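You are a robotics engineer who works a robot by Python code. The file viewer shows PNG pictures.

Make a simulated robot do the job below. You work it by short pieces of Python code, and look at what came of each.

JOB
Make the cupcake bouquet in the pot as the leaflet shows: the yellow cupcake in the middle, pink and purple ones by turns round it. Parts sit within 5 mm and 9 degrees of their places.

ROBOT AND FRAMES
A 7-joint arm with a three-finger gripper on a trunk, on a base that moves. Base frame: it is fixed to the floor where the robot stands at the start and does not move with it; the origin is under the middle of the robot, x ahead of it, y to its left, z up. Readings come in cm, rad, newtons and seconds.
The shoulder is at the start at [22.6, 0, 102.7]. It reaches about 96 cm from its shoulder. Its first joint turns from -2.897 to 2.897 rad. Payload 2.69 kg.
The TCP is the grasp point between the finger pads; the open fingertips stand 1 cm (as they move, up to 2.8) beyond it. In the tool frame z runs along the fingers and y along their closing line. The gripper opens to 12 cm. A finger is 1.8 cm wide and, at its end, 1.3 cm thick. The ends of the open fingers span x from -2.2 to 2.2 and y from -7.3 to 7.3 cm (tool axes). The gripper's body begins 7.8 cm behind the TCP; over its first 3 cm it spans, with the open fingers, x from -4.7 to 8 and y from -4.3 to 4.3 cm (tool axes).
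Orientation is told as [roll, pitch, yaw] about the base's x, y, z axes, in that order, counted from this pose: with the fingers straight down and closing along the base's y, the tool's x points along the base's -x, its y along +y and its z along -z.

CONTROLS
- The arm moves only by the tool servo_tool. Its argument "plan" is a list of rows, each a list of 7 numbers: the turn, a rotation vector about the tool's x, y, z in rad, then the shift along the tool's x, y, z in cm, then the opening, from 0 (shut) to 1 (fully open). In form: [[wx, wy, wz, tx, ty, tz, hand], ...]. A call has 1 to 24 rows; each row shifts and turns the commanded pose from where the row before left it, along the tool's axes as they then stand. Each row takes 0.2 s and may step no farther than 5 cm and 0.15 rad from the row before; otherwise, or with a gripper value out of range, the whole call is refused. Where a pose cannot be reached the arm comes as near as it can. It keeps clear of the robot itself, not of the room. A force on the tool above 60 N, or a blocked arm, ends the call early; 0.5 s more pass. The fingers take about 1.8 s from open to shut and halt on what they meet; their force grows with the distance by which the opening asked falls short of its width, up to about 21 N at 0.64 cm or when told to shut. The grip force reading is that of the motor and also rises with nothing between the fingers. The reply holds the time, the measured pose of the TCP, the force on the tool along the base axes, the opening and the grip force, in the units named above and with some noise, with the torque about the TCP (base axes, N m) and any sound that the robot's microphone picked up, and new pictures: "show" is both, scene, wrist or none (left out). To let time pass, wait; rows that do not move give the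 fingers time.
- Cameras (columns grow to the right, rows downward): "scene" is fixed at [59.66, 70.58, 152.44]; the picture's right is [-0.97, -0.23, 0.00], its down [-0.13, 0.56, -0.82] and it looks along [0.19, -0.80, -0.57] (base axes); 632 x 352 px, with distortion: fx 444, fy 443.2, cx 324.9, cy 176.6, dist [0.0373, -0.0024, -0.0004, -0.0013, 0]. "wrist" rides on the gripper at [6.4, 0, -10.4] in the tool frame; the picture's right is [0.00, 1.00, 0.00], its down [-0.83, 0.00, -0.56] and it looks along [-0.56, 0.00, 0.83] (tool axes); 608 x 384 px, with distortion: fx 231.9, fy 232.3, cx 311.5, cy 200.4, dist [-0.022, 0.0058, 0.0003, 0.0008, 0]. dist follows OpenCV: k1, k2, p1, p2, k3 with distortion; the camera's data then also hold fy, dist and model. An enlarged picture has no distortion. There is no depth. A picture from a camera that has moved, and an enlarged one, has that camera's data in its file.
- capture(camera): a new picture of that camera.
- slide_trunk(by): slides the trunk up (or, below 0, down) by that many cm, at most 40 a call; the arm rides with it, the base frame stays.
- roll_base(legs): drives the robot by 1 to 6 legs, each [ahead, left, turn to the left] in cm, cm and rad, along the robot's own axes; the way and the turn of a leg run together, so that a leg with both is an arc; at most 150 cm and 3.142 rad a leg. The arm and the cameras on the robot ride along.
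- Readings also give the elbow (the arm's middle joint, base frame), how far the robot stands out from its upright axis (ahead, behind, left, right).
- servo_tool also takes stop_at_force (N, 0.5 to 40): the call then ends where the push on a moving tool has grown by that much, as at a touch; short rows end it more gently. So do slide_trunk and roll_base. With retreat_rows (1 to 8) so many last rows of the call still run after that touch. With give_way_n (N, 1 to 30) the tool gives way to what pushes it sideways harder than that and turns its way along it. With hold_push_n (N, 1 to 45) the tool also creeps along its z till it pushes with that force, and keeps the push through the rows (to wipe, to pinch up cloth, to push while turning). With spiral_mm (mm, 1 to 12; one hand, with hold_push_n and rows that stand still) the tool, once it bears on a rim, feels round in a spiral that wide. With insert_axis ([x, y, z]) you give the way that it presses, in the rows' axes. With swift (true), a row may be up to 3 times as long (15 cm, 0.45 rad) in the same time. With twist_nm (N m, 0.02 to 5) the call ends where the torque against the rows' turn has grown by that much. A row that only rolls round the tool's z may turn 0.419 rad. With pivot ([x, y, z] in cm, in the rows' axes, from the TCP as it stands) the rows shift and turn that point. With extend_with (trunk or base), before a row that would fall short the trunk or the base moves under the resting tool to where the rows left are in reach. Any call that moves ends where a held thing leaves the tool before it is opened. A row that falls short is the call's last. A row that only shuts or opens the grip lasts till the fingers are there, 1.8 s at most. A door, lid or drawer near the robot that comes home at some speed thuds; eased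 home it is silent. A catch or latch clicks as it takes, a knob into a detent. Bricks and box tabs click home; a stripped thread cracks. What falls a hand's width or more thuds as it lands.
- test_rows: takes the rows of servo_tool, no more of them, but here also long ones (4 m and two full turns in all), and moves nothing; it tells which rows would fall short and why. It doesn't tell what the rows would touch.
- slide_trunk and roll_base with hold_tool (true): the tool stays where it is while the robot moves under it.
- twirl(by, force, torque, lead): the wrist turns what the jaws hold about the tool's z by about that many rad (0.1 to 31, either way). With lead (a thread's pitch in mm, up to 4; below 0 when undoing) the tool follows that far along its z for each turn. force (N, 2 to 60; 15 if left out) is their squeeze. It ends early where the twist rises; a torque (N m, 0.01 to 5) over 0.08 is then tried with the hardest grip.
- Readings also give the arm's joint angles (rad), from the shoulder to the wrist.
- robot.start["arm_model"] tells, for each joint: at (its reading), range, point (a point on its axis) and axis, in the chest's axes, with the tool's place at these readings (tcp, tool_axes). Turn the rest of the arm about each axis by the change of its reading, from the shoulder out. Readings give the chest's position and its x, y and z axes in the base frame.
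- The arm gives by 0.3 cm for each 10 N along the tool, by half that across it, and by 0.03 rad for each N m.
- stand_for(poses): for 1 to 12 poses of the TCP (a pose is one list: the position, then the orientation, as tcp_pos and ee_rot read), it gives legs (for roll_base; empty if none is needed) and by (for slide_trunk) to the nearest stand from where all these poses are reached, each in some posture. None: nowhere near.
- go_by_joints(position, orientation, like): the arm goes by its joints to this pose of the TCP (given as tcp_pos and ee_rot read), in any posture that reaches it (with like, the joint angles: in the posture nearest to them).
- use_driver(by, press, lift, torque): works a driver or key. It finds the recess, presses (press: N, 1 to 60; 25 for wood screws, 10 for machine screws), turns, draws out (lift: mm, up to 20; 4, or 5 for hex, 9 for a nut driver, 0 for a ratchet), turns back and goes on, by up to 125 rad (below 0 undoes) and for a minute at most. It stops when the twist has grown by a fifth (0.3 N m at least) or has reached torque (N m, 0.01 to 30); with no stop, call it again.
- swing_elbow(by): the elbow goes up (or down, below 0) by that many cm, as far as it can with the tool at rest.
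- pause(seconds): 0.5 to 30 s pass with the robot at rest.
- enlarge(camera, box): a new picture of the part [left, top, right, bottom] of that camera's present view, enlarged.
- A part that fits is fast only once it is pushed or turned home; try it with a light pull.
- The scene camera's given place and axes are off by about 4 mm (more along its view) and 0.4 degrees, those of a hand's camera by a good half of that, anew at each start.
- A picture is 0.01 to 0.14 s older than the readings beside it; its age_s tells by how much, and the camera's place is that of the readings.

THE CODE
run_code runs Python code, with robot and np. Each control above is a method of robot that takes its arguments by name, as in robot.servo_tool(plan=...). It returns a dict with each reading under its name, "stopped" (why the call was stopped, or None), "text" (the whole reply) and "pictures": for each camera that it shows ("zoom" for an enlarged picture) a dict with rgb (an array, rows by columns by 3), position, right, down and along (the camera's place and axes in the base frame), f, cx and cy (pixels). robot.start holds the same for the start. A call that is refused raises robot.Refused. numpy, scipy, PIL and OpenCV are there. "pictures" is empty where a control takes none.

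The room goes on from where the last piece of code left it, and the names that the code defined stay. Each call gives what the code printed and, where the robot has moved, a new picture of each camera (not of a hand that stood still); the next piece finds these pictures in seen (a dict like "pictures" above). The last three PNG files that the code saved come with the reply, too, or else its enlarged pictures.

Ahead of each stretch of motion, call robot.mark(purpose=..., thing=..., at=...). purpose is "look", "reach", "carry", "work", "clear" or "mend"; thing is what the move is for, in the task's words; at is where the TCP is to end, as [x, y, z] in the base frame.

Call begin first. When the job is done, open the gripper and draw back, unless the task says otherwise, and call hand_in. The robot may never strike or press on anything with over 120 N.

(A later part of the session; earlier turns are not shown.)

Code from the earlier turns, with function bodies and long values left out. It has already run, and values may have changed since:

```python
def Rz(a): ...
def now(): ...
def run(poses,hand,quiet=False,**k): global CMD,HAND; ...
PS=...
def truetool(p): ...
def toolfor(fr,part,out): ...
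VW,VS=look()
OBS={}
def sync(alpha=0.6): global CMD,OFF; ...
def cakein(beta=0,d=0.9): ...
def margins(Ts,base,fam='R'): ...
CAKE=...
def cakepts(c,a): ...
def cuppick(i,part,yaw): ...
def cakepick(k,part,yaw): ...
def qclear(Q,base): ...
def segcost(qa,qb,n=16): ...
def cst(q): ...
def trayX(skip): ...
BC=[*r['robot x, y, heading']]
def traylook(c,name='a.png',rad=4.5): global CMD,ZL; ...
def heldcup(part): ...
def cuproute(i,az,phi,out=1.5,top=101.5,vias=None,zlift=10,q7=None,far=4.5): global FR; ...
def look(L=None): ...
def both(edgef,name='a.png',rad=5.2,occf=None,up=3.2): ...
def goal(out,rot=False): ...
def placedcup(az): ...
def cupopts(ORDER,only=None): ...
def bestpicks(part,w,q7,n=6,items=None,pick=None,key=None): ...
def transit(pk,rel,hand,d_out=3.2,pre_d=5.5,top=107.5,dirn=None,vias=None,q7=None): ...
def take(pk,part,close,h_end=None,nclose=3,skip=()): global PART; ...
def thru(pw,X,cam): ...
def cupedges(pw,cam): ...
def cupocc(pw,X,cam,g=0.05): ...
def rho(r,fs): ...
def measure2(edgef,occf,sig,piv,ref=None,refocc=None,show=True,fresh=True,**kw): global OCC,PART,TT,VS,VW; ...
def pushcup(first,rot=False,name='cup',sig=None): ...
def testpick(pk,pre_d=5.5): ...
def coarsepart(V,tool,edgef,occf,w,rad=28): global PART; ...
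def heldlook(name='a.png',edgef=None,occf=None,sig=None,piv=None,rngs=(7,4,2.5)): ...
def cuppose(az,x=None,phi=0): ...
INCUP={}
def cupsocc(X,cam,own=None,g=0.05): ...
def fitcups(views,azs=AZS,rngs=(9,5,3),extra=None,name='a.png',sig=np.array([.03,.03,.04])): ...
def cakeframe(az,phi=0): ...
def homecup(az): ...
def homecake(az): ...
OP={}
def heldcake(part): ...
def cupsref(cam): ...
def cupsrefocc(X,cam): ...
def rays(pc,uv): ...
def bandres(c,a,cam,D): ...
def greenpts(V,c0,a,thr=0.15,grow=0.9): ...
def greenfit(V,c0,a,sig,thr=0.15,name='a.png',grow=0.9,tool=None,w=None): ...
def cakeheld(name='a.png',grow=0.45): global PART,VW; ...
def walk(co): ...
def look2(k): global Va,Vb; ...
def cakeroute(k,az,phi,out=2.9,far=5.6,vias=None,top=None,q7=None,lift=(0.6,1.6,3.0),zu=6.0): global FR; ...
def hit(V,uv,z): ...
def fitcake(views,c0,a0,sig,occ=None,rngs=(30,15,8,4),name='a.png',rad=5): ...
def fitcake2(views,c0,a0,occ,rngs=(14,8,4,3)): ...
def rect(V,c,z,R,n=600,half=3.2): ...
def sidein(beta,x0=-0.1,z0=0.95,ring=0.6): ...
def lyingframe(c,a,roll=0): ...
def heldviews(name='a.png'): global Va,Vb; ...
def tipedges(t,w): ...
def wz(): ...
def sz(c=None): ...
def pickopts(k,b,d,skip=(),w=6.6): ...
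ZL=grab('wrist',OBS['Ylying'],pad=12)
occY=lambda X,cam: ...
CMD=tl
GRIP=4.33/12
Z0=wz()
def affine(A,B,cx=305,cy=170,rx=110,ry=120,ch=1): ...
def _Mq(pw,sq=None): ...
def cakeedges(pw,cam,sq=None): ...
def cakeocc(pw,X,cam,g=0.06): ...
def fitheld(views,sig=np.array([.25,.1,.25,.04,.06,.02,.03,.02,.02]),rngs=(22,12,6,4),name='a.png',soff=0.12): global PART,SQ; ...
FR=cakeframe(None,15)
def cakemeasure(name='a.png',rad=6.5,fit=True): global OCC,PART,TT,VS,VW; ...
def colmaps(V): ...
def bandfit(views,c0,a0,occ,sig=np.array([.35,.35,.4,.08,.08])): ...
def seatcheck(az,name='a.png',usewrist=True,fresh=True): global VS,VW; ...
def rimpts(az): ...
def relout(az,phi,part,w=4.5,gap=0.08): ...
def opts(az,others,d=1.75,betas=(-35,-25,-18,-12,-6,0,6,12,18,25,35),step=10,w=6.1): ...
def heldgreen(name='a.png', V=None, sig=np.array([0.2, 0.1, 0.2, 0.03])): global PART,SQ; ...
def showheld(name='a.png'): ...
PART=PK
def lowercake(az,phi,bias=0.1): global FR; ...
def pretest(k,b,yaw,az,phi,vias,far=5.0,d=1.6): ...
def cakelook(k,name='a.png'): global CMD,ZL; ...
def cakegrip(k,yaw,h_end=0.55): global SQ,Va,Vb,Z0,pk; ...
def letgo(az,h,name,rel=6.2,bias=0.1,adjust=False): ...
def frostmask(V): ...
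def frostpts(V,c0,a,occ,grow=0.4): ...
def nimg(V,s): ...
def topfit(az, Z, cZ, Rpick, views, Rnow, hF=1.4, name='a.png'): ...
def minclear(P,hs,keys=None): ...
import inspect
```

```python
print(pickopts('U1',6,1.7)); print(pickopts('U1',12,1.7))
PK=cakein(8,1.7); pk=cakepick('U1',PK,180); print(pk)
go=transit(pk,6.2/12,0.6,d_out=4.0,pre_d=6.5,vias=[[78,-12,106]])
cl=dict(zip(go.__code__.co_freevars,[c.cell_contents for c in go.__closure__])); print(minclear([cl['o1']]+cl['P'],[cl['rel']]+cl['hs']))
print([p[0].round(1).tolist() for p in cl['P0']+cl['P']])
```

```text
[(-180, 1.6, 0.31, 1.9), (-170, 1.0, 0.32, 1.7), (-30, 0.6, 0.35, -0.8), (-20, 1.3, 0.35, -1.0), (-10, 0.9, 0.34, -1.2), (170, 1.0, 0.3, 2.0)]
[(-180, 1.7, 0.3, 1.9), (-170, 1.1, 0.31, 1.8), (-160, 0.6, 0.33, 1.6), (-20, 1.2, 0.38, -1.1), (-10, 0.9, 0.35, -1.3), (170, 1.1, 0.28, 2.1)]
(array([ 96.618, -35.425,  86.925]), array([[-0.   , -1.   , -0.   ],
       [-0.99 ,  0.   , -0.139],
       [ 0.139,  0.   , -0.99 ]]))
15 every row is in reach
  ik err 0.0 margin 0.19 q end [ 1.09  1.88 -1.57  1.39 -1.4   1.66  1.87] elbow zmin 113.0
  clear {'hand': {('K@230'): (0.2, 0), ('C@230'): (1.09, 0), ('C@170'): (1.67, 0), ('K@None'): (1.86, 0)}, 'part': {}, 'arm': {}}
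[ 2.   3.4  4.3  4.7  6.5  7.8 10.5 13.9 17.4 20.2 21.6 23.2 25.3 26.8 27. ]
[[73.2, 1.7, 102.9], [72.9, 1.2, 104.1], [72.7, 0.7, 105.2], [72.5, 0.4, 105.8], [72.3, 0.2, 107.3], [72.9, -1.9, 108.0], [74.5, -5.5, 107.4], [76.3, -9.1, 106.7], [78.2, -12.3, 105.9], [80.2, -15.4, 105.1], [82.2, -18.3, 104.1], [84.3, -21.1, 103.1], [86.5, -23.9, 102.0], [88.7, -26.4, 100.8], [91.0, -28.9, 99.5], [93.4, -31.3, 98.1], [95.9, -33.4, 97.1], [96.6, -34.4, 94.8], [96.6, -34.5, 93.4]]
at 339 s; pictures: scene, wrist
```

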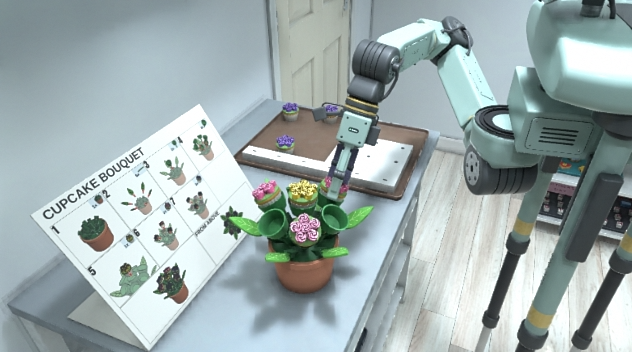

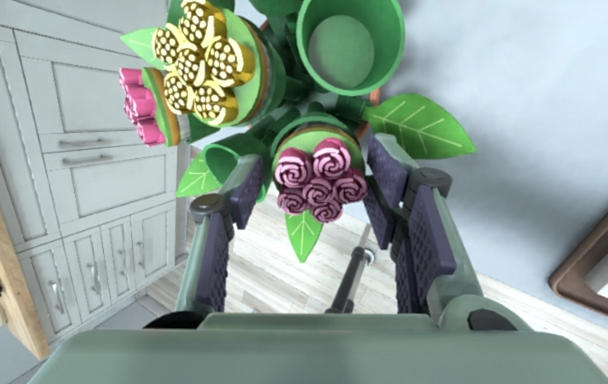

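```python
go('pink cupcake','purple cupcake'); cakelook('U1')
```

```text
at [ 72.396   0.497 105.944] miss [-0.125  0.103  0.105] rot miss mrad [-6. -0. -3.] 
stop: None | t 343.5 tcp [96.37, -34.56, 93.59] rot [-0.002, 0.15, 1.57] F [-0.1, -0.6, 0.0] M [0.0, 0.03, 0.0] w 7.12 gf 0.0
   q [1.093, 1.918, -1.611, 1.403, -1.365, 1.634, 1.864] elbow [60.91, -38.78, 115.04] base [20.02, -9.73, -0.011] chest [32.54, -9.65, 102.88]
    ["joints allow a turn about the tool's z of: [1.222, -4.887]"]
   at [ 96.474 -34.717  93.603] miss [-0.143 -0.197  0.242] rot miss mrad [-9.  1. -3.] 
green fit n 399 inliers 398 sectors of 12: 10 dx [-0.02   0.071  0.021]
true [ 96.474 -34.717  93.603] reading [96.37, -34.56, 93.59] centre [ 96.597 -35.48   86.051] in tool [-0.367 -0.131  7.582]
at 343 s; pictures: scene, wrist, a.png
```

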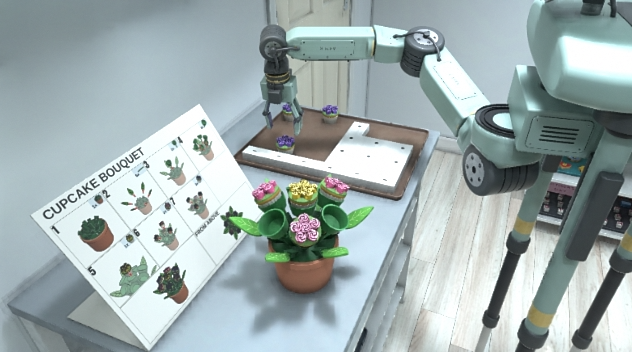

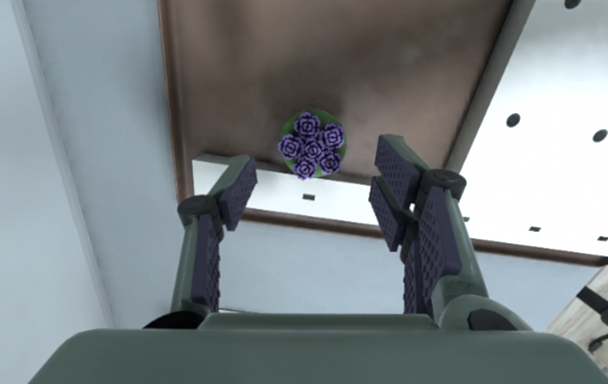

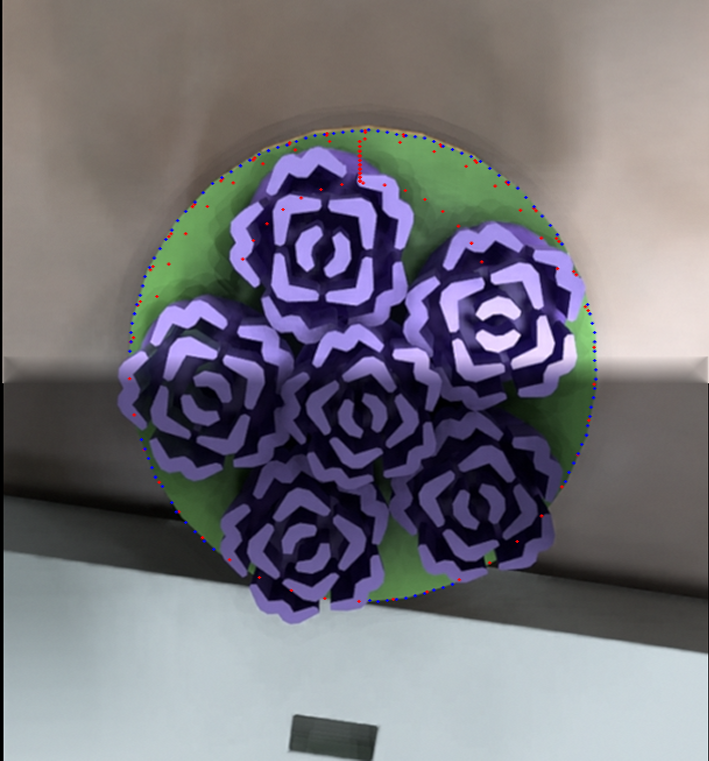

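```python
k='U1';yaw=180
PRE=dict(Z=ZL,c=CAKE[k].copy(),yaw=yaw); cakegrip(k,yaw)
```

```text
clear {'hand': {('foam'): (1.6, 4), ('table'): (2.33, 4)}, 'part': {}, 'arm': {}}
stop: None | t 347.1 tcp [96.39, -35.14, 87.1] rot [-0.004, 0.14, 1.567] F [0.9, -0.2, 0.6] M [0.0, -0.02, 0.01] w 4.51 gf 3.2
   q [1.103, 1.836, -1.679, 1.443, -1.428, 1.541, 1.888] elbow [61.1, -39.52, 112.04] base [20.02, -9.73, -0.011] chest [32.54, -9.65, 102.88]
    ['mean force: [0.02, 0.02, 0.19]', "joints allow a turn about the tool's z of: [1.047, -4.887]"]
   at [ 96.556 -35.142  86.965] miss [-0.041  0.212  0.02 ] rot miss mrad [-1. -4. -4.] 
held outline n 317 inl 278 dx [ 0.04 -0.02  0.17  0.01] tips under frosting top 1.62
at 347 s; pictures: scene, wrist, a.png
```

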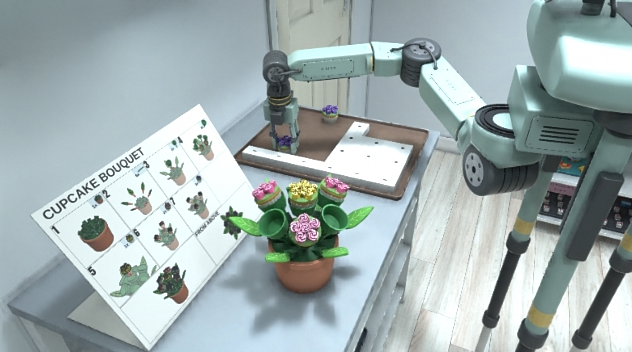

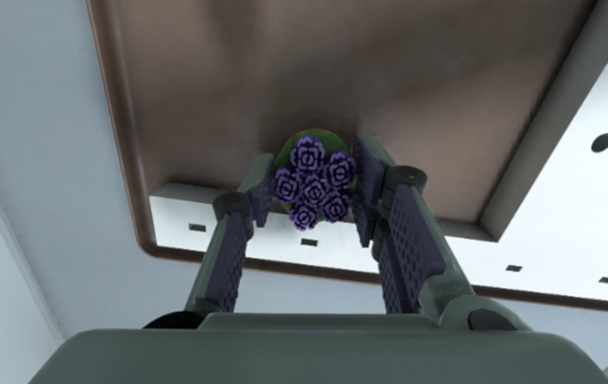

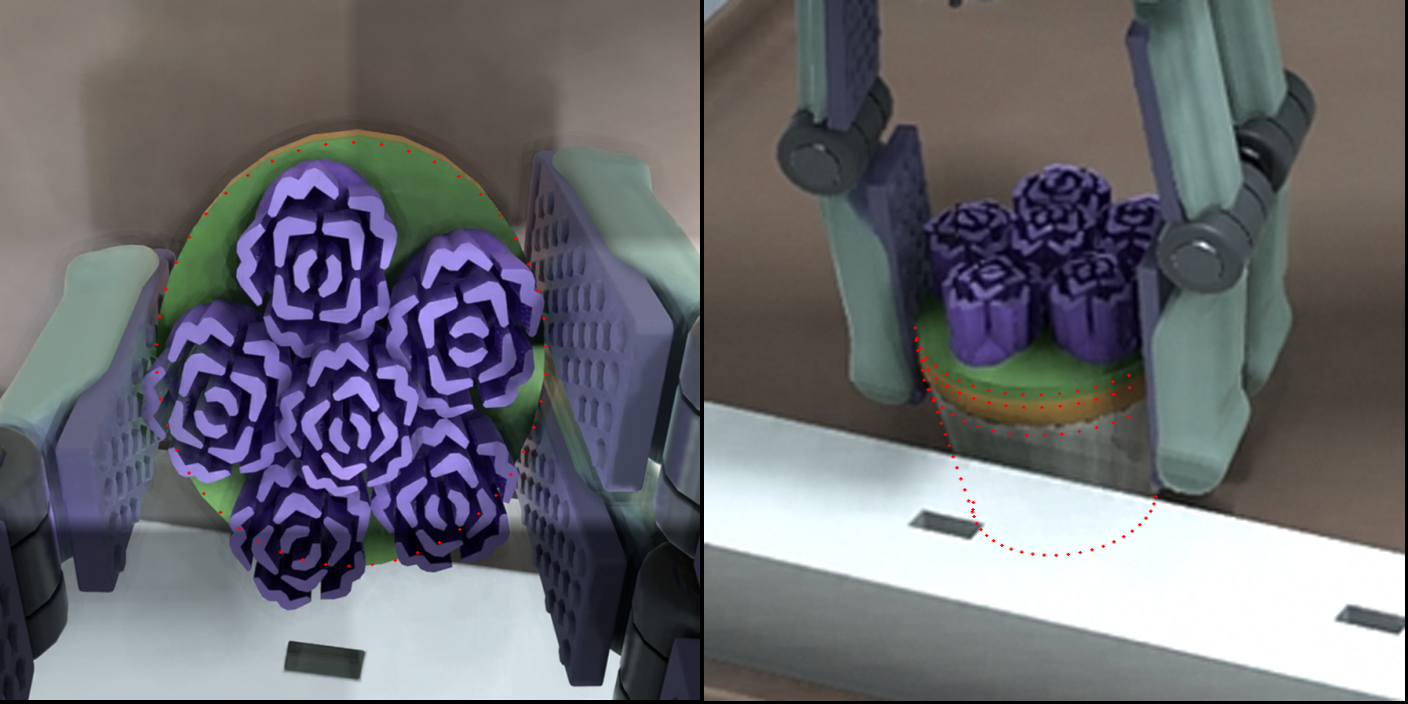

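```python
az,phi=290,-30
sync(); t0=CMD[0]+CMD[1]@PART[0]; print(t0,PART)
P=cakeroute(k,az,phi,out=3.0,far=5.0,lift=(0.45,1.0,2.4),zu=5.0,vias=[t0+[-1.0,2.5,9.5],[87,-14,103.5]])
robot.mark(purpose='carry',thing='purple cupcake',at=list(map(float,toolfor(FR,PART,0.6)[0])))
r=run(P[:2],GRIP); Z1=wz(); print(affine(Z0,Z1,300,215,110,125,2))
```

```text
[ 96.545 -35.416  85.943] (array([ 0.041, -0.02 ,  1.071]), array([[ 0.   ,  0.99 ,  0.139],
       [ 1.   , -0.   , -0.   ],
       [ 0.   ,  0.139, -0.99 ]]))
18 every row is in reach
  ik err 0.0 margin 0.27 q end [ 1.    1.74 -1.06  1.96 -0.95  1.57  1.32] elbow zmin 110.0
  clear {'hand': {('foam'): (2.3, 0), ('K@None'): (2.41, 15), ('K@350'): (2.55, 15), ('C@290'): (2.63, 15)}, 'part': {('C@290'): (1.27, 15), ('foam'): (1.31, 0), ('table'): (2.54, 0), ('K@None'): (3.43, 15)}, 'arm': {}}
[[96.5, -35.4, 86.4], [96.5, -35.4, 86.9], [96.5, -35.4, 88.3], [96.5, -35.4, 89.7], [96.4, -35.0, 92.4], [95.7, -33.4, 94.8], [94.8, -31.2, 96.9], [93.6, -28.6, 98.5], [92.3, -25.7, 99.9], [90.8, -22.5, 101.2], [89.3, -19.2, 102.2], [87.8, -15.9, 103.1], [86.5, -12.7, 103.8], [85.2, -9.5, 104.4], [83.9, -6.0, 104.9], [82.7, -2.9, 105.2], [81.9, -0.6, 104.9], [81.7, -0.1, 103.6]]
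stop: None | t 347.9 tcp [96.38, -35.25, 87.98] rot [-0.004, 0.14, 1.567] F [-0.7, 0.1, -0.3] M [-0.03, 0.0, 0.02] w 4.51 gf 3.5
   q [1.107, 1.848, -1.669, 1.442, -1.417, 1.552, 1.883] elbow [60.68, -39.4, 112.35] base [20.02, -9.73, -0.011] chest [32.55, -9.65, 102.87]
    ["joints allow a turn about the tool's z of: [1.222, -4.887]"]
   at [ 96.46  -35.085  88.028] miss [-0.063  0.141  0.031] rot miss mrad [ 0. -2. -1.] 
(0.981, [[1.004, 0.001], [-0.0, 1.0]], array([-0.1,  0. ]))
at 348 s; pictures: scene, wrist, 1901_zoom.png
```

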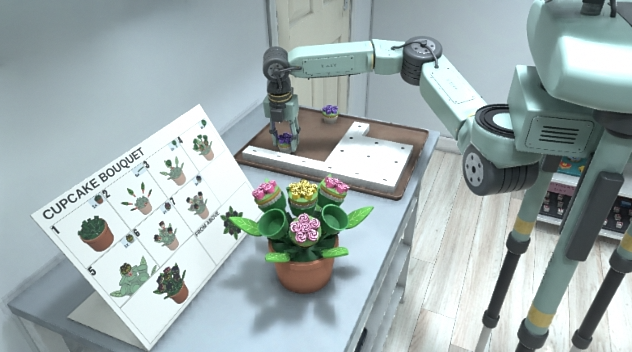

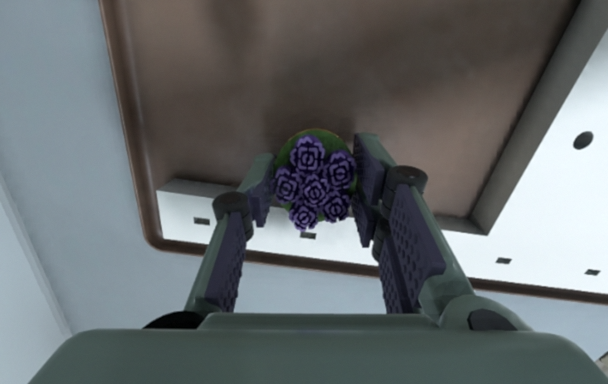

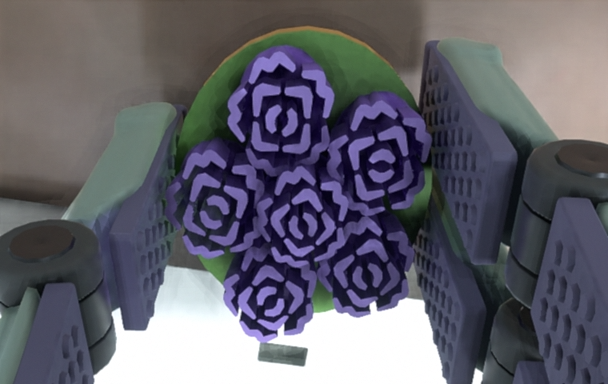

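```python
r=run(P[2:],GRIP); Z1=wz(); print(affine(Z0,Z1,300,215,110,125,2)); cakemeasure(fit=False)
```

```text
stop: None | t 351.6 tcp [81.68, -0.86, 104.72] rot [-0.451, -0.13, 2.967] F [0.6, -0.4, -1.3] M [0.01, 0.02, -0.03] w 4.51 gf 3.9
   q [1.026, 1.772, -1.072, 1.953, -0.913, 1.548, 1.295] elbow [62.86, -38.37, 111.65] base [20.03, -9.73, -0.011] chest [32.58, -9.81, 102.62]
    ["joints allow a turn about the tool's z of: [1.571, -4.538]"]
   at [ 81.551  -0.643 104.61 ] miss [-0.179 -0.045  0.058] rot miss mrad [1. 1. 1.] 
(0.935, [[0.996, 0.018], [0.008, 0.981]], array([-0.7,  1. ]))
wrist reg shift [5 4] q 0.18 n 201 med 0.42 e [ 0.038 -0.061 -0.266] [-1.6  0.3 -2.1]
tip in socket frame [ 0.091 -0.032  3.26 ] tilt mrad [-3.  1.  2.]
at 352 s; pictures: scene, wrist, a.png
```

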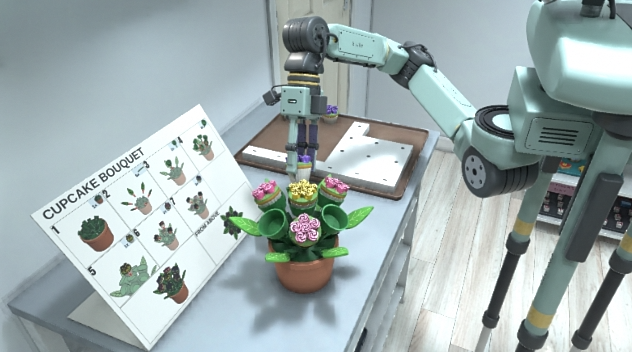

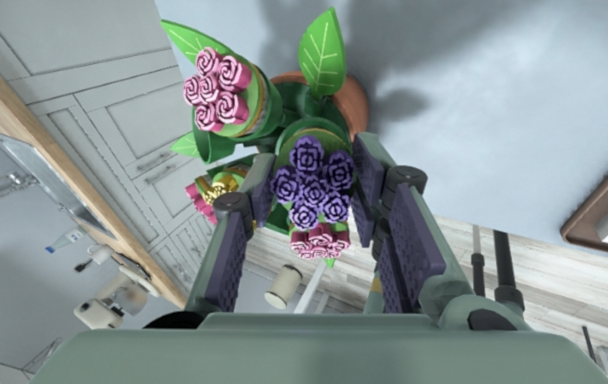

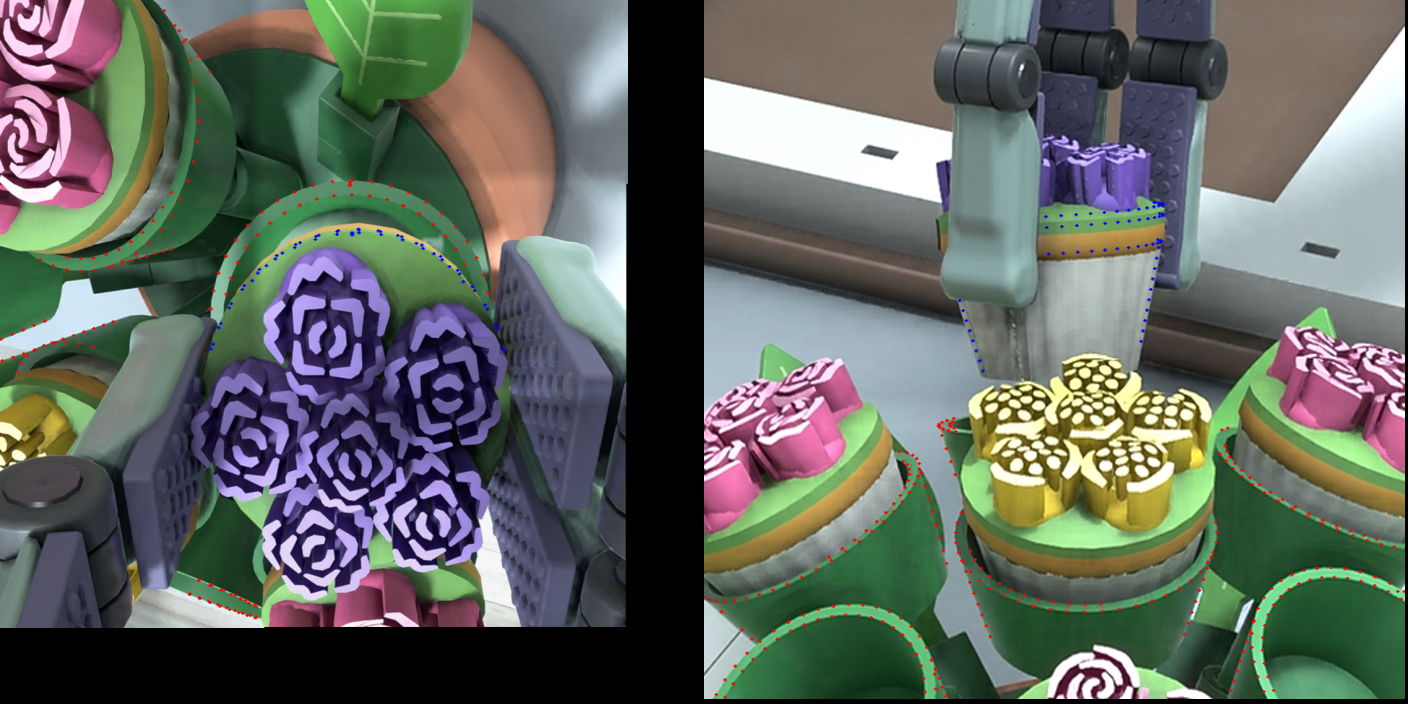

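```python
h=lowercake(az,phi,bias=0.12)
```

```text
release height 0.39
  clear {'hand': {('C@350'): (0.85, 7), ('C@None'): (0.9, 7), ('K@None'): (1.23, 7), ('K@350'): (1.26, 7)}, 'part': {}, 'arm': {}}
stop: stopped in row 8: the force on the tool changed by as much as was asked; the commanded pose now lies on the row's line, as far along as the tool got | t 353.7 tcp [81.23, 0.75, 102.35] rot [-0.449, -0.13, 2.967] F [0.2, -0.6, 0.4] M [-0.03, 0.0, 0.03] w 4.51 gf 3.7
   q [1.014, 1.756, -1.112, 2.005, -0.946, 1.494, 1.325] elbow [63.68, -38.3, 110.38] base [20.03, -9.73, -0.011] chest [32.58, -9.81, 102.61]
    ["joints allow a turn about the tool's z of: [1.92, -4.538]", "stopped in row 8: the force on the tool changed by as much as was asked; the commanded pose now lies on the row's line, as far along as the tool got"]
   at [ 81.245   0.69  102.541] miss [-0.002 -0.236  0.381] rot miss mrad [2. 6. 3.] STOPPED stopped in row 8: the force on the tool changed by as much as was asked; the commanded pose now lies on the row's line, as far along as the tool got
wrist reg shift [-3  4] q 0.2 n 201 med 0.56 e [ 0.    -0.028 -0.   ] [ 1.5  1.6 -0.5]
tip in socket frame [-0.132 -0.063  0.551] tilt mrad [-2. -2.  1.]
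at 354 s; pictures: scene, wrist, a.png
```

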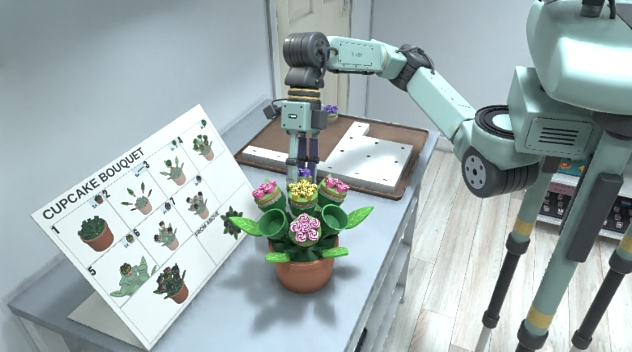

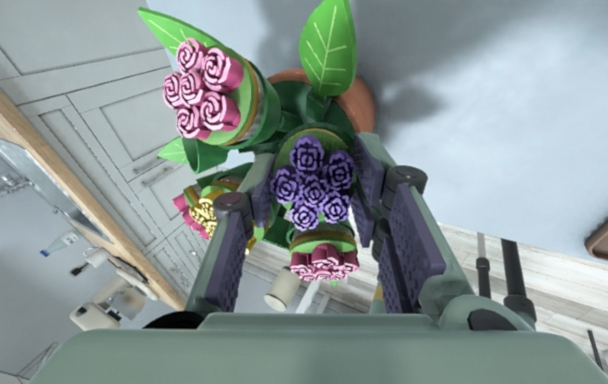

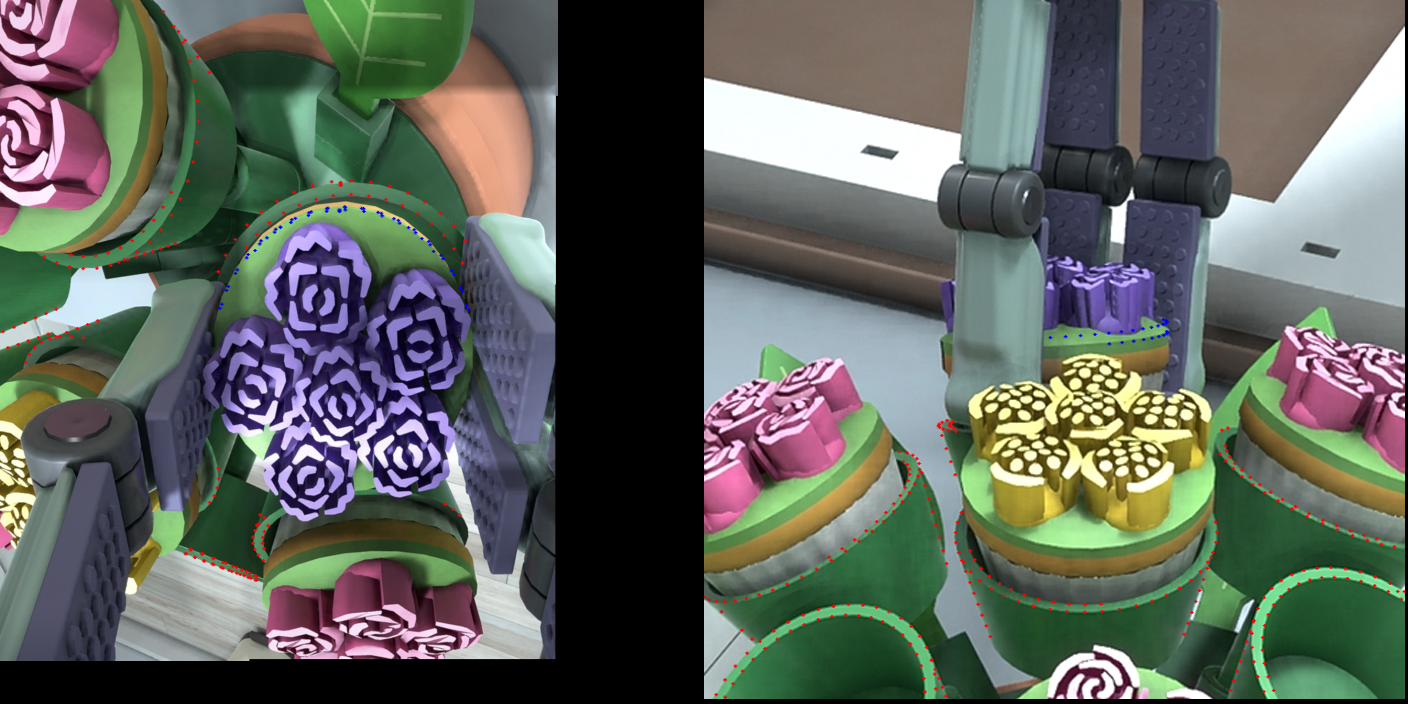

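```python
letgo(az,h,'purple cupcake',rel=6.1,bias=0.12,adjust=False)
```

```text
adjust [0. 0. 0.]
stop: None | t 354.7 tcp [81.22, 0.75, 102.35] rot [-0.449, -0.13, 2.967] F [-0.6, -0.1, 0.6] M [-0.04, 0.0, -0.01] w 6.03 gf 0.0
   q [1.014, 1.756, -1.112, 2.007, -0.946, 1.494, 1.325] elbow [63.68, -38.3, 110.38] base [20.02, -9.73, -0.011] chest [32.58, -9.81, 102.62]
    ['mean force: [-0.1, -0.16, 0.19]', "joints allow a turn about the tool's z of: [1.92, -4.538]"]
   at [ 81.245   0.69  102.539] miss [-0.001 -0.    -0.002] rot miss mrad [-0.  0.  0.] 
wrist reg shift [-3  3] q 0.22 n 181 med 0.56 e [0.086 0.009 0.102] [ 2.9 -4.3  1.7]
band fit [0.15 0.03 0.14] [-9.8 -0.5]
cake [ 81.33   1.13 100.98] axis [ 0.134 -0.342  0.93 ] elev 68.5 az -68.5 n [46, 8] med 0.7
seat offset in cup frame (out,tang,up) [0.19 0.05 0.08] tilt to cup deg [-8.5  0.5] | to nominal [0.48 0.05 0.11] 6.5
at 355 s; pictures: scene, wrist, a.png
```

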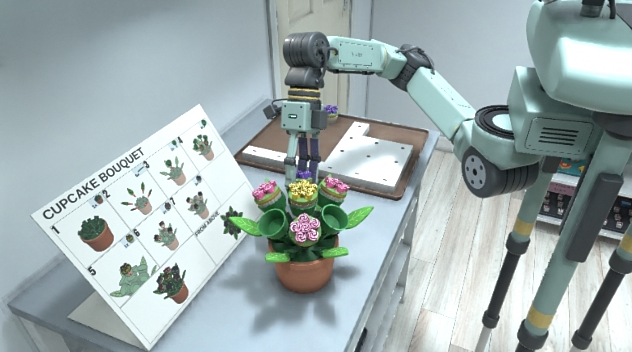

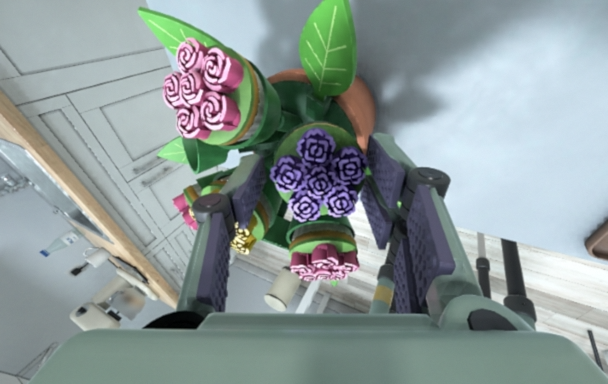

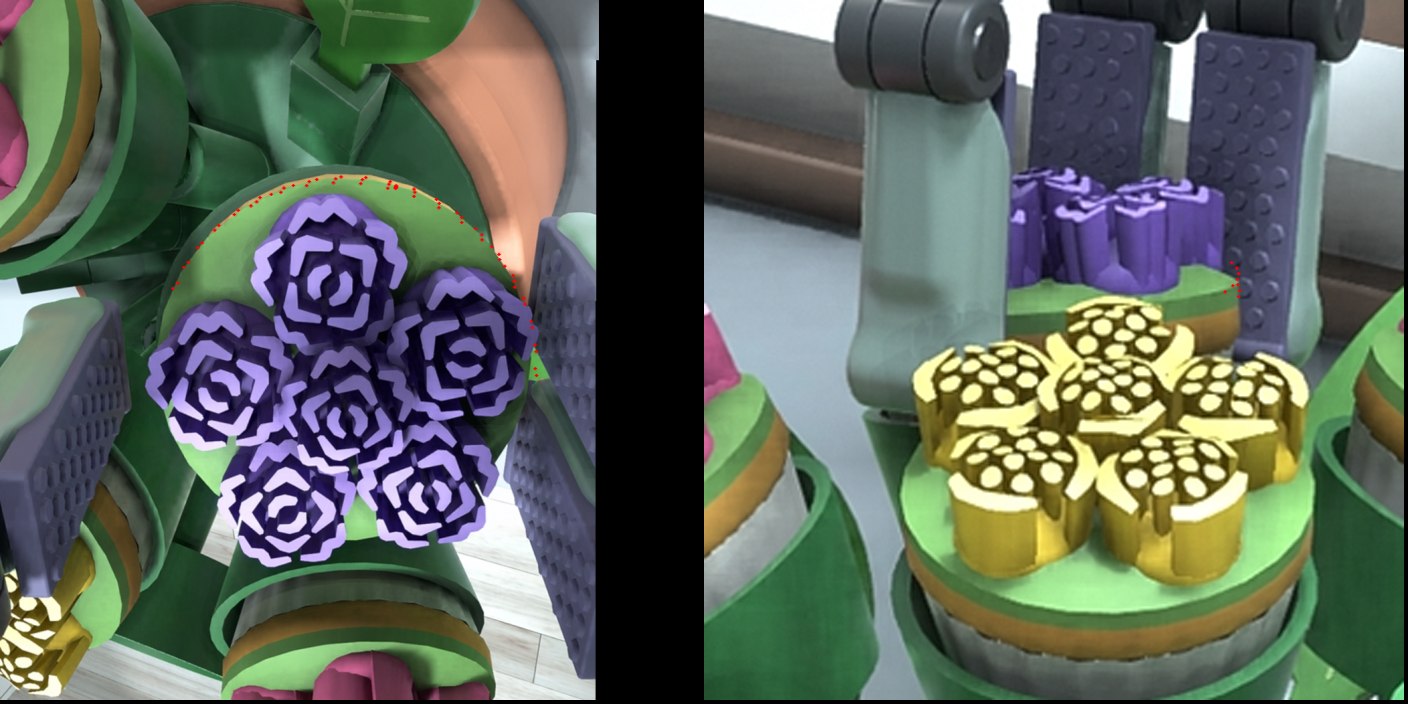

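```python
res_=topfit(az,PRE['Z'],PRE['c'],Rz(np.radians(PRE['yaw'])),[VW],FR[1]); print(res_)
```

```text
w ncc 0.85 outline n 367 inl 359
seat offset in cup frame (out,tang,up) [ 0.17  0.   -0.07] tilt to cup deg [0.1 0.1] | to nominal [ 0.45  0.   -0.04] 2.1
(array([ 81.262,   1.204, 100.859]), array([ 0.173, -0.471,  0.865]))
at 355 s; pictures: a.png
```

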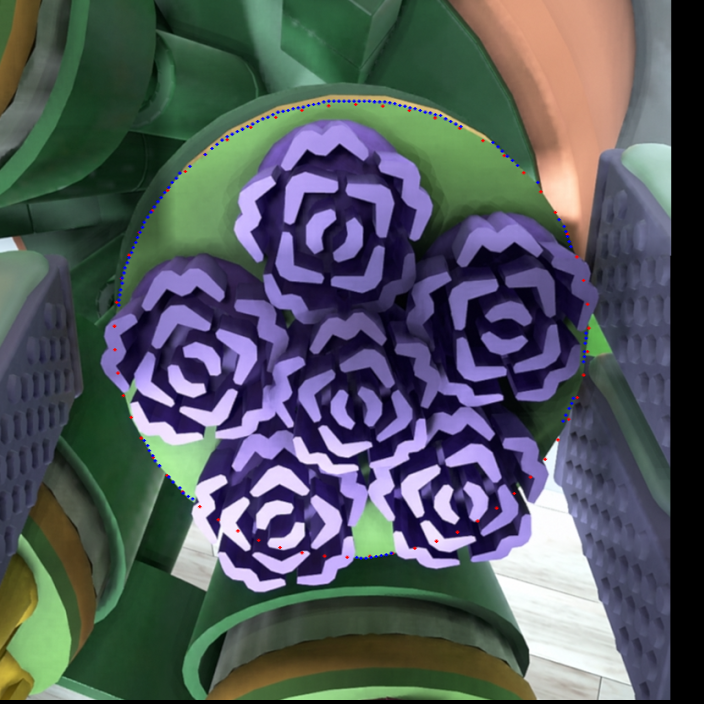

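```python
INCUP[az]=res_; OBS['K@%s'%az]=cakepts(*res_)
t=truetool(VW); print(t[1].T@(res_[0]-t[0]))
```

```text
[0.178 0.242 1.631]
at 355 s; pictures: none, as the robot has not moved
```

```python
o170=opts(170,[110,230,350,290],d=1.65,betas=(0,6,12,18,24),step=5,w=6.0)
print(sorted(o170,key=lambda x:-x[2])[:40])
for b in (0,6,12,18,24): print(b,'U2',pickopts('U2',b,1.7)); 
for b in (18,24,30): print(b,'U3',pickopts('U3',b,1.7,skip=['U2']))
```

```text
[(0, -30, 0.79, 0.27, 0.07, -2.1), (6, -35, 0.78, 0.48, 0.05, -2.0), (24, -75, 0.75, 1.17, 0.12, -1.5), (24, -130, 0.71, 1.17, 0.23, -0.6), (24, -125, 0.7, 1.17, 0.25, -0.7), (18, -55, 0.69, 0.96, 0.06, -1.7), (24, -60, 0.69, 1.17, 0.06, -1.7), (0, -35, 0.68, 0.27, 0.07, -2.0), (24, -135, 0.68, 1.17, 0.2, -0.5), (24, -70, 0.68, 1.17, 0.1, -1.5), (18, -60, 0.66, 0.96, 0.07, -1.7), (24, -80, 0.66, 1.17, 0.14, -1.4), (24, -65, 0.65, 1.17, 0.08, -1.6), (12, 170, 0.64, 0.72, 0.07, 0.7), (24, -120, 0.64, 1.17, 0.26, -0.7), (0, -25, 0.63, 0.27, 0.07, -2.2), (18, -125, 0.63, 0.96, 0.22, -0.6), (12, 165, 0.62, 0.72, 0.06, 0.8), (12, 175, 0.62, 0.72, 0.08, 0.6), (18, -120, 0.61, 0.96, 0.21, -0.7), (18, -75, 0.61, 0.96, 0.11, -1.4), (0, -40, 0.6, 0.27, 0.07, -1.9), (24, -140, 0.6, 1.17, 0.18, -0.4), (6, -40, 0.59, 0.48, 0.06, -1.9), (12, -55, 0.59, 0.72, 0.07, -1.7), (18, -130, 0.59, 0.96, 0.22, -0.5), (18, -65, 0.59, 0.96, 0.09, -1.6), (24, -150, 0.59, 1.17, 0.13, -0.2), (12, -60, 0.58, 0.72, 0.07, -1.6), (12, -180, 0.57, 0.72, 0.09, 0.5), (12, -50, 0.57, 0.72, 0.06, -1.8), (18, -135, 0.57, 0.96, 0.2, -0.4), (24, -145, 0.57, 1.17, 0.15, -0.3), (6, 175, 0.56, 0.48, 0.11, 0.6), (18, -70, 0.56, 0.96, 0.1, -1.5), (12, -65, 0.55, 0.72, 0.08, -1.5), (12, 115, 0.55, 0.72, 0.05, 1.8), (24, -115, 0.55, 1.17, 0.25, -0.8), (0, -5, 0.54,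 0.27, 0.07, -2.5), (0, 175, 0.54, 0.27, 0.07, 0.6)]
0 U2 [(-180, 5.6, 0.31, 1.3), (-170, 5.6, 0.31, 1.1), (-160, 5.6, 0.31, 0.9), (-150, 5.9, 0.31, 0.7), (-140, 6.3, 0.31, 0.6), (-130, 7.0, 0.31, 0.4), (-120, 7.8, 0.31, 0.2), (-110, 8.6, 0.31, 0.0), (-100, 8.6, 0.31, -0.1), (-90, 8.1, 0.31, -0.3), (-80, 7.6, 0.31, -0.5), (-70, 7.3, 0.31, -0.7), (-60, 7.3, 0.31, -0.8), (-50, 6.5, 0.31, -1.0), (-40, 5.9, 0.31, -1.2), (-30, 5.5, 0.31, -1.4), (-20, 5.2, 0.31, -1.5), (-10, 5.3, 0.31, -1.7), (0, 5.6, 0.31, -1.9), (10, 5.6, 0.31, -2.1), (20, 5.3, 0.31, -2.2), (30, 5.2, 0.31, -2.4), (40, 5.5, 0.31, -2.6), (100, 6.9, 0.31, 2.6), (110, 7.0, 0.31, 2.5), (120, 7.3, 0.31, 2.3), (130, 7.3, 0.31, 2.1), (140, 7.0, 0.31, 2.0), (150, 6.3, 0.31, 1.8), (160, 5.8, 0.31, 1.6), (170, 5.6, 0.31, 1.4)]
6 U2 [(-180, 5.6, 0.33, 1.3), (-170, 5.7, 0.34, 1.2), (-160, 5.7, 0.35, 1.0), (-150, 6.0, 0.36, 0.8), (-140, 6.5, 0.37, 0.6), (-130, 7.1, 0.37, 0.5), (-120, 7.8, 0.37, 0.3), (-110, 8.6, 0.37, 0.1), (-100, 8.7, 0.37, -0.1), (-90, 8.1, 0.37, -0.3), (-80, 7.6, 0.36, -0.5), (-70, 7.3, 0.36, -0.7), (-60, 7.3, 0.35, -0.9), (-50, 6.6, 0.34, -1.0), (-40, 6.0, 0.32, -1.2), (-30, 5.5, 0.31, -1.4), (-20, 5.4, 0.29, -1.6), (-10, 5.5, 0.28, -1.8), (0, 5.7, 0.26, -2.0), (10, 5.6, 0.25, -2.2), (20, 5.2, 0.24, -2.3), (30, 5.0, 0.23, -2.5), (40, 5.2, 0.22, -2.7), (100, 7.0, 0.25, 2.6), (110, 7.0, 0.26, 2.5), (120, 7.3, 0.27, 2.3), (130, 7.3, 0.29, 2.1), (140, 6.7, 0.3, 2.0), (150, 6.0, 0.31, 1.8), (160, 5.6, 0.31, 1.7), (170, 5.5, 0.32, 1.5)]
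12 U2 [(-180, 5.5, 0.34, 1.4), (-170, 5.7, 0.36, 1.3), (-160, 5.8, 0.37, 1.1), (-150, 6.0, 0.38, 0.9), (-140, 6.5, 0.39, 0.7), (-130, 7.0, 0.4, 0.5), (-120, 7.7, 0.41, 0.3), (-110, 8.4, 0.42, 0.1), (-100, 8.7, 0.42, -0.1), (-90, 8.1, 0.42, -0.3), (-80, 7.6, 0.42, -0.5), (-70, 7.3, 0.4, -0.7), (-60, 7.1, 0.39, -0.9), (-50, 6.4, 0.37, -1.1), (-40, 5.9, 0.33, -1.3), (-30, 5.6, 0.3, -1.5), (-20, 5.4, 0.26, -1.7), (-10, 5.5, 0.22, -1.9), (0, 5.7, 0.18, -2.1), (10, 5.5, 0.15, -2.3), (90, 7.0, 0.16, 2.7), (100, 6.9, 0.19, 2.6), (110, 7.1, 0.21, 2.4), (120, 7.0, 0.24, 2.3), (130, 6.9, 0.26, 2.2), (140, 6.4, 0.28, 2.0), (150, 5.8, 0.29, 1.9), (160, 5.4, 0.31, 1.7), (170, 5.3, 0.33, 1.6)]
18 U2 [(-180, 5.5, 0.34, 1.5), (-170, 5.7, 0.36, 1.3), (-160, 5.8, 0.38, 1.2), (-150, 6.0, 0.4, 1.0), (-140, 6.4, 0.42, 0.8), (-130, 6.9, 0.43, 0.6), (-120, 7.5, 0.44, 0.4), (-110, 8.3, 0.45, 0.2), (-100, 8.4, 0.46, -0.0), (-90, 7.9, 0.46, -0.2), (-80, 7.6, 0.46, -0.5), (-70, 7.3, 0.46, -0.7), (-60, 7.0, 0.43, -0.9), (-50, 6.3, 0.39, -1.1), (-40, 5.8, 0.34, -1.3), (-30, 5.6, 0.28, -1.5), (-20, 5.4, 0.21, -1.8), (-10, 5.5, 0.13, -2.0), (110, 6.3, 0.16, 2.4), (120, 6.0, 0.2, 2.3), (130, 5.9, 0.23, 2.2), (140, 6.0, 0.26, 2.1), (150, 5.5, 0.28, 1.9), (160, 5.2, 0.31, 1.8), (170, 5.2, 0.33, 1.7)]
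24 U2 [(-180, 5.5, 0.34, 1.6), (-170, 5.7, 0.37, 1.4), (-160, 5.8, 0.39, 1.3), (-150, 6.0, 0.41, 1.1), (-140, 6.3, 0.44, 0.9), (-130, 6.8, 0.46, 0.7), (-120, 7.4, 0.47, 0.4), (-110, 8.1, 0.49, 0.2), (-100, 8.1, 0.5, -0.0), (-90, 7.6, 0.51, -0.2), (-80, 7.3, 0.51, -0.5), (-70, 7.3, 0.5, -0.7), (-60, 6.9, 0.47, -0.9), (-50, 6.2, 0.42, -1.1), (-40, 5.7, 0.34, -1.4), (-30, 5.5, 0.25, -1.6), (-20, 5.4, 0.13, -1.8), (120, 4.9, 0.16, 2.3), (130, 5.0, 0.21, 2.2), (140, 5.4, 0.24, 2.1), (150, 5.2, 0.27, 2.0), (160, 5.0, 0.3, 1.9), (170, 5.1, 0.32, 1.7)]
18 U3 [(-180, 16.4, 0.33, 1.3), (-170, 16.4, 0.38, 1.1), (-160, 16.6, 0.38, 1.0), (-150, 16.2, 0.39, 0.8), (-140, 15.9, 0.41, 0.7), (-130, 15.7, 0.42, 0.5), (-120, 15.9, 0.43, 0.3), (-110, 16.0, 0.43, 0.1), (-100, 15.7, 0.44, -0.1), (-90, 15.7, 0.44, -0.4), (-80, 16.2, 0.42, -0.6)]
24 U3 [(-180, 15.5, 0.37, 1.4), (-170, 15.4, 0.38, 1.3), (-160, 15.6, 0.39, 1.1), (-150, 15.4, 0.41, 1.0), (-140, 14.7, 0.42, 0.8), (-130, 14.4, 0.44, 0.6), (-120, 14.6, 0.46, 0.4), (-110, 14.7, 0.47, 0.2), (-100, 14.4, 0.48, -0.1), (-90, 14.5, 0.48, -0.3), (-80, 15.1, 0.48, -0.6), (-70, 15.7, 0.43, -0.8), (170, 15.7, 0.31, 1.5)]
30 U3 [(-180, 14.3, 0.37, 1.5), (-170, 14.2, 0.38, 1.4), (-160, 14.5, 0.4, 1.2), (-150, 14.5, 0.42, 1.1), (-140, 13.6, 0.44, 0.9), (-130, 13.2, 0.46, 0.7), (-120, 13.4, 0.48, 0.5), (-110, 13.5, 0.5, 0.2), (-100, 13.2, 0.52, -0.0), (-90, 13.4, 0.53, -0.3), (-80, 14.1, 0.52, -0.6), (-70, 15.0, 0.51, -0.8), (-60, 15.8, 0.17, -1.1), (170, 14.5, 0.37, 1.6)]
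at 355 s; pictures: none, as the robot has not moved
```

```python
F=cakeframe(170,0);print(F[0],F[0]+5*F[1][:,2])
pretest('U2',8,-140,170,175,[[74,-25,101],[67.5,-3,104.5]],d=1.65)
pretest('U2',16,-120,170,-125,[[74,-25,101],[67.5,-3,104.5]],d=1.65)
print(margins([toolfor(cakeframe(170,175),cakein(8,1.65),o) for o in (5,3,0.5)],BC))
print(margins([toolfor(cakeframe(170,-125),cakein(16,1.65),o) for o in (5,3,0.9)],BC))
print([j['range'] for j in robot.start['arm_model']['joints']] if 'joints' in robot.start['arm_model'] else robot.start['arm_model'])
```

```text
[ 71.196   9.65  101.029] [ 68.743  10.051 105.368]
8 175 margins [0.4  0.37 0.36 0.35 0.35 0.35 0.28 0.18 0.1  0.05 0.06 0.1  0.13 0.15 0.12] every row is in reach
  clear {'hand': {('C@None'): (1.34, 14), ('K@None'): (1.35, 14), ('C@230'): (1.4, 14), ('K@230'): (1.83, 14)}, 'part': {('K@230'): (0.48, 11), ('C@230'): (1.98, 14), ('C@110'): (2.02, 14), ('C@None'): (2.15, 14)}, 'arm': {}}
16 -125 margins [0.46 0.43 0.42 0.42 0.42 0.42 0.31 0.22 0.15 0.11 0.13 0.18 0.2  0.23 0.23] every row is in reach
  clear {'hand': {('C@110'): (1.14, 14), ('K@110'): (1.2, 14), ('C@None'): (1.6, 14), ('K@230'): (1.7, 11)}, 'part': {('K@230'): (0.5, 11), ('C@230'): (1.98, 14), ('C@110'): (2.02, 14), ('C@None'): (2.15, 14)}, 'arm': {}}
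(array([0.13 , 0.145, 0.116]), array([[ 0.539,  2.034, -0.849,  2.393, -1.265,  1.829,  0.615],
       [ 0.551,  2.006, -0.896,  2.421, -1.315,  1.806,  0.609],
       [ 0.566,  1.972, -0.959,  2.45 , -1.382,  1.777,  0.6  ]]))
(array([0.203, 0.23 , 0.231]), array([[ 0.592,  1.961, -0.855,  2.289, -1.132,  1.766, -0.551],
       [ 0.606,  1.934, -0.898,  2.313, -1.176,  1.742, -0.566],
       [ 0.62 ,  1.907, -0.946,  2.335, -1.225,  1.716, -0.581]]))
{'at': [-1.6174, 1.70274, 0.98489, 2.23629, 1.07931, 1.92824, 2.39215], 'range': [[-2.86234, 2.86234], [-1.15192, 2.16421], [-2.56563, 2.56563], [0.03491, 2.56563], [-2.86234, 2.86234], [-2.00713, 2.00713], [-3.00197, 3.00197]], 'point': [[10.0, 0.0, 10.0], [10.0, 0.0, 0.0], [9.5, 10.69, 1.42], [11.28, 35.53, 6.67], [20.88, 30.85, 12.26], [37.67, 15.23, 20.83], [37.67, 15.23, 13.83]], 'axis': [[0.0, 0.0, -1.0], [0.9989, 0.0466, 0.0], [-0.0462, 0.9902, 0.1316], [0.5473, 0.1354, -0.8259], [0.6859, -0.6381, 0.3499], [0.6811, 0.7321, 0.0], [0.0, 0.0, -1.0]], 'slides': [False, False, False, False, False, False, False], 'tcp': [37.67, 15.23, -2.71], 'tool_axes': [[-1.0, -0.0001, 0.0], [-0.0001, 1.0, 0.0], [0.0, 0.0, -1.0]]}
at 355 s; pictures: scene, wrist
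```

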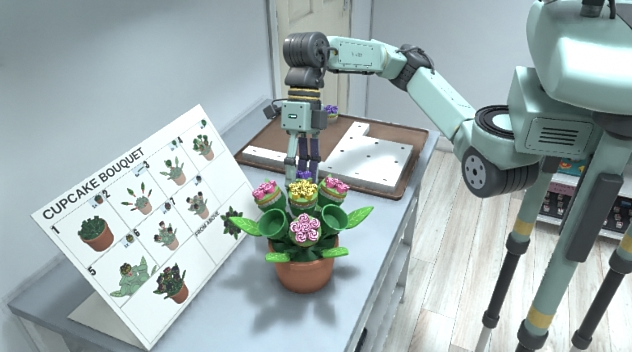

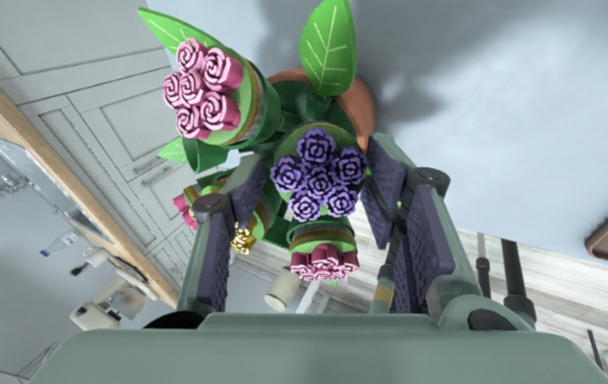

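```python
for v in ([[78,-25,102],[70.5,-2,109]],[[78,-25,102],[71,-5,107.5],[69,3,108.8]],[[76,-25,101],[68,-4,106],[66.5,4,107]]):
    print(v)
    pretest('U2',8,-140,170,175,v,d=1.65)
    pretest('U2',15,-120,170,-125,v,d=1.65)
```

```text
[[78, -25, 102], [70.5, -2, 109]]
8 175 margins [0.4  0.37 0.35 0.35 0.35 0.34 0.33 0.3  0.25 0.2  0.16 0.13 0.13 0.15 0.12] every row is in reach
  clear {'hand': {('C@None'): (1.34, 14), ('K@None'): (1.35, 14), ('C@230'): (1.4, 14), ('K@230'): (1.83, 14)}, 'part': {('K@230'): (1.65, 12), ('C@230'): (1.98, 14), ('C@110'): (2.02, 14), ('C@None'): (2.15, 14)}, 'arm': {}}
15 -125 margins [0.45 0.42 0.41 0.41 0.4  0.39 0.38 0.33 0.3  0.26 0.22 0.2  0.19 0.22 0.23] every row is in reach
  clear {'hand': {('C@110'): (1.15, 14), ('K@110'): (1.2, 14), ('C@None'): (1.58, 14), ('K@None'): (1.95, 14)}, 'part': {('K@230'): (1.65, 12), ('C@230'): (1.98, 14), ('C@110'): (2.02, 14), ('C@None'): (2.15, 14)}, 'arm': {}}
[[78, -25, 102], [71, -5, 107.5], [69, 3, 108.8]]
8 175 margins [0.4  0.37 0.35 0.35 0.34 0.34 0.33 0.29 0.23 0.2  0.16 0.12 0.13 0.15 0.12] every row is in reach
  clear {'hand': {('C@None'): (1.34, 14), ('K@None'): (1.35, 14), ('C@230'): (1.4, 14), ('K@230'): (1.83, 14)}, 'part': {('C@230'): (1.98, 14), ('C@110'): (2.02, 14), ('K@230'): (2.13, 12), ('C@None'): (2.15, 14)}, 'arm': {}}
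15 -125 margins [0.45 0.42 0.41 0.41 0.4  0.39 0.38 0.32 0.28 0.26 0.22 0.18 0.19 0.22 0.23] every row is in reach
  clear {'hand': {('C@110'): (1.15, 14), ('K@110'): (1.2, 14), ('C@None'): (1.58, 14), ('K@None'): (1.95, 14)}, 'part': {('C@230'): (1.98, 14), ('C@110'): (2.02, 14), ('K@230'): (2.13, 12), ('C@None'): (2.15, 14)}, 'arm': {}}
[[76, -25, 101], [68, -4, 106], [66.5, 4, 107]]
8 175 margins [0.4  0.37 0.36 0.35 0.35 0.35 0.31 0.21 0.14 0.11 0.11 0.12 0.13 0.15 0.12] every row is in reach
  clear {'hand': {('C@None'): (1.34, 14), ('K@None'): (1.35, 14), ('C@230'): (1.4, 14), ('K@230'): (1.83, 14)}, 'part': {('C@230'): (1.98, 14), ('C@110'): (2.02, 14), ('C@None'): (2.15, 14), ('K@230'): (2.37, 12)}, 'arm': {}}
15 -125 margins [0.45 0.42 0.41 0.41 0.41 0.41 0.34 0.25 0.19 0.16 0.17 0.2  0.19 0.22 0.23] every row is in reach
  clear {'hand': {('C@110'): (1.15, 14), ('K@110'): (1.2, 14), ('C@None'): (1.58, 14), ('K@None'): (1.95, 14)}, 'part': {('C@230'): (1.98, 14), ('C@110'): (2.02, 14), ('C@None'): (2.15, 14), ('K@230'): (2.37, 12)}, 'arm': {}}
at 355 s; pictures: scene, wrist
```

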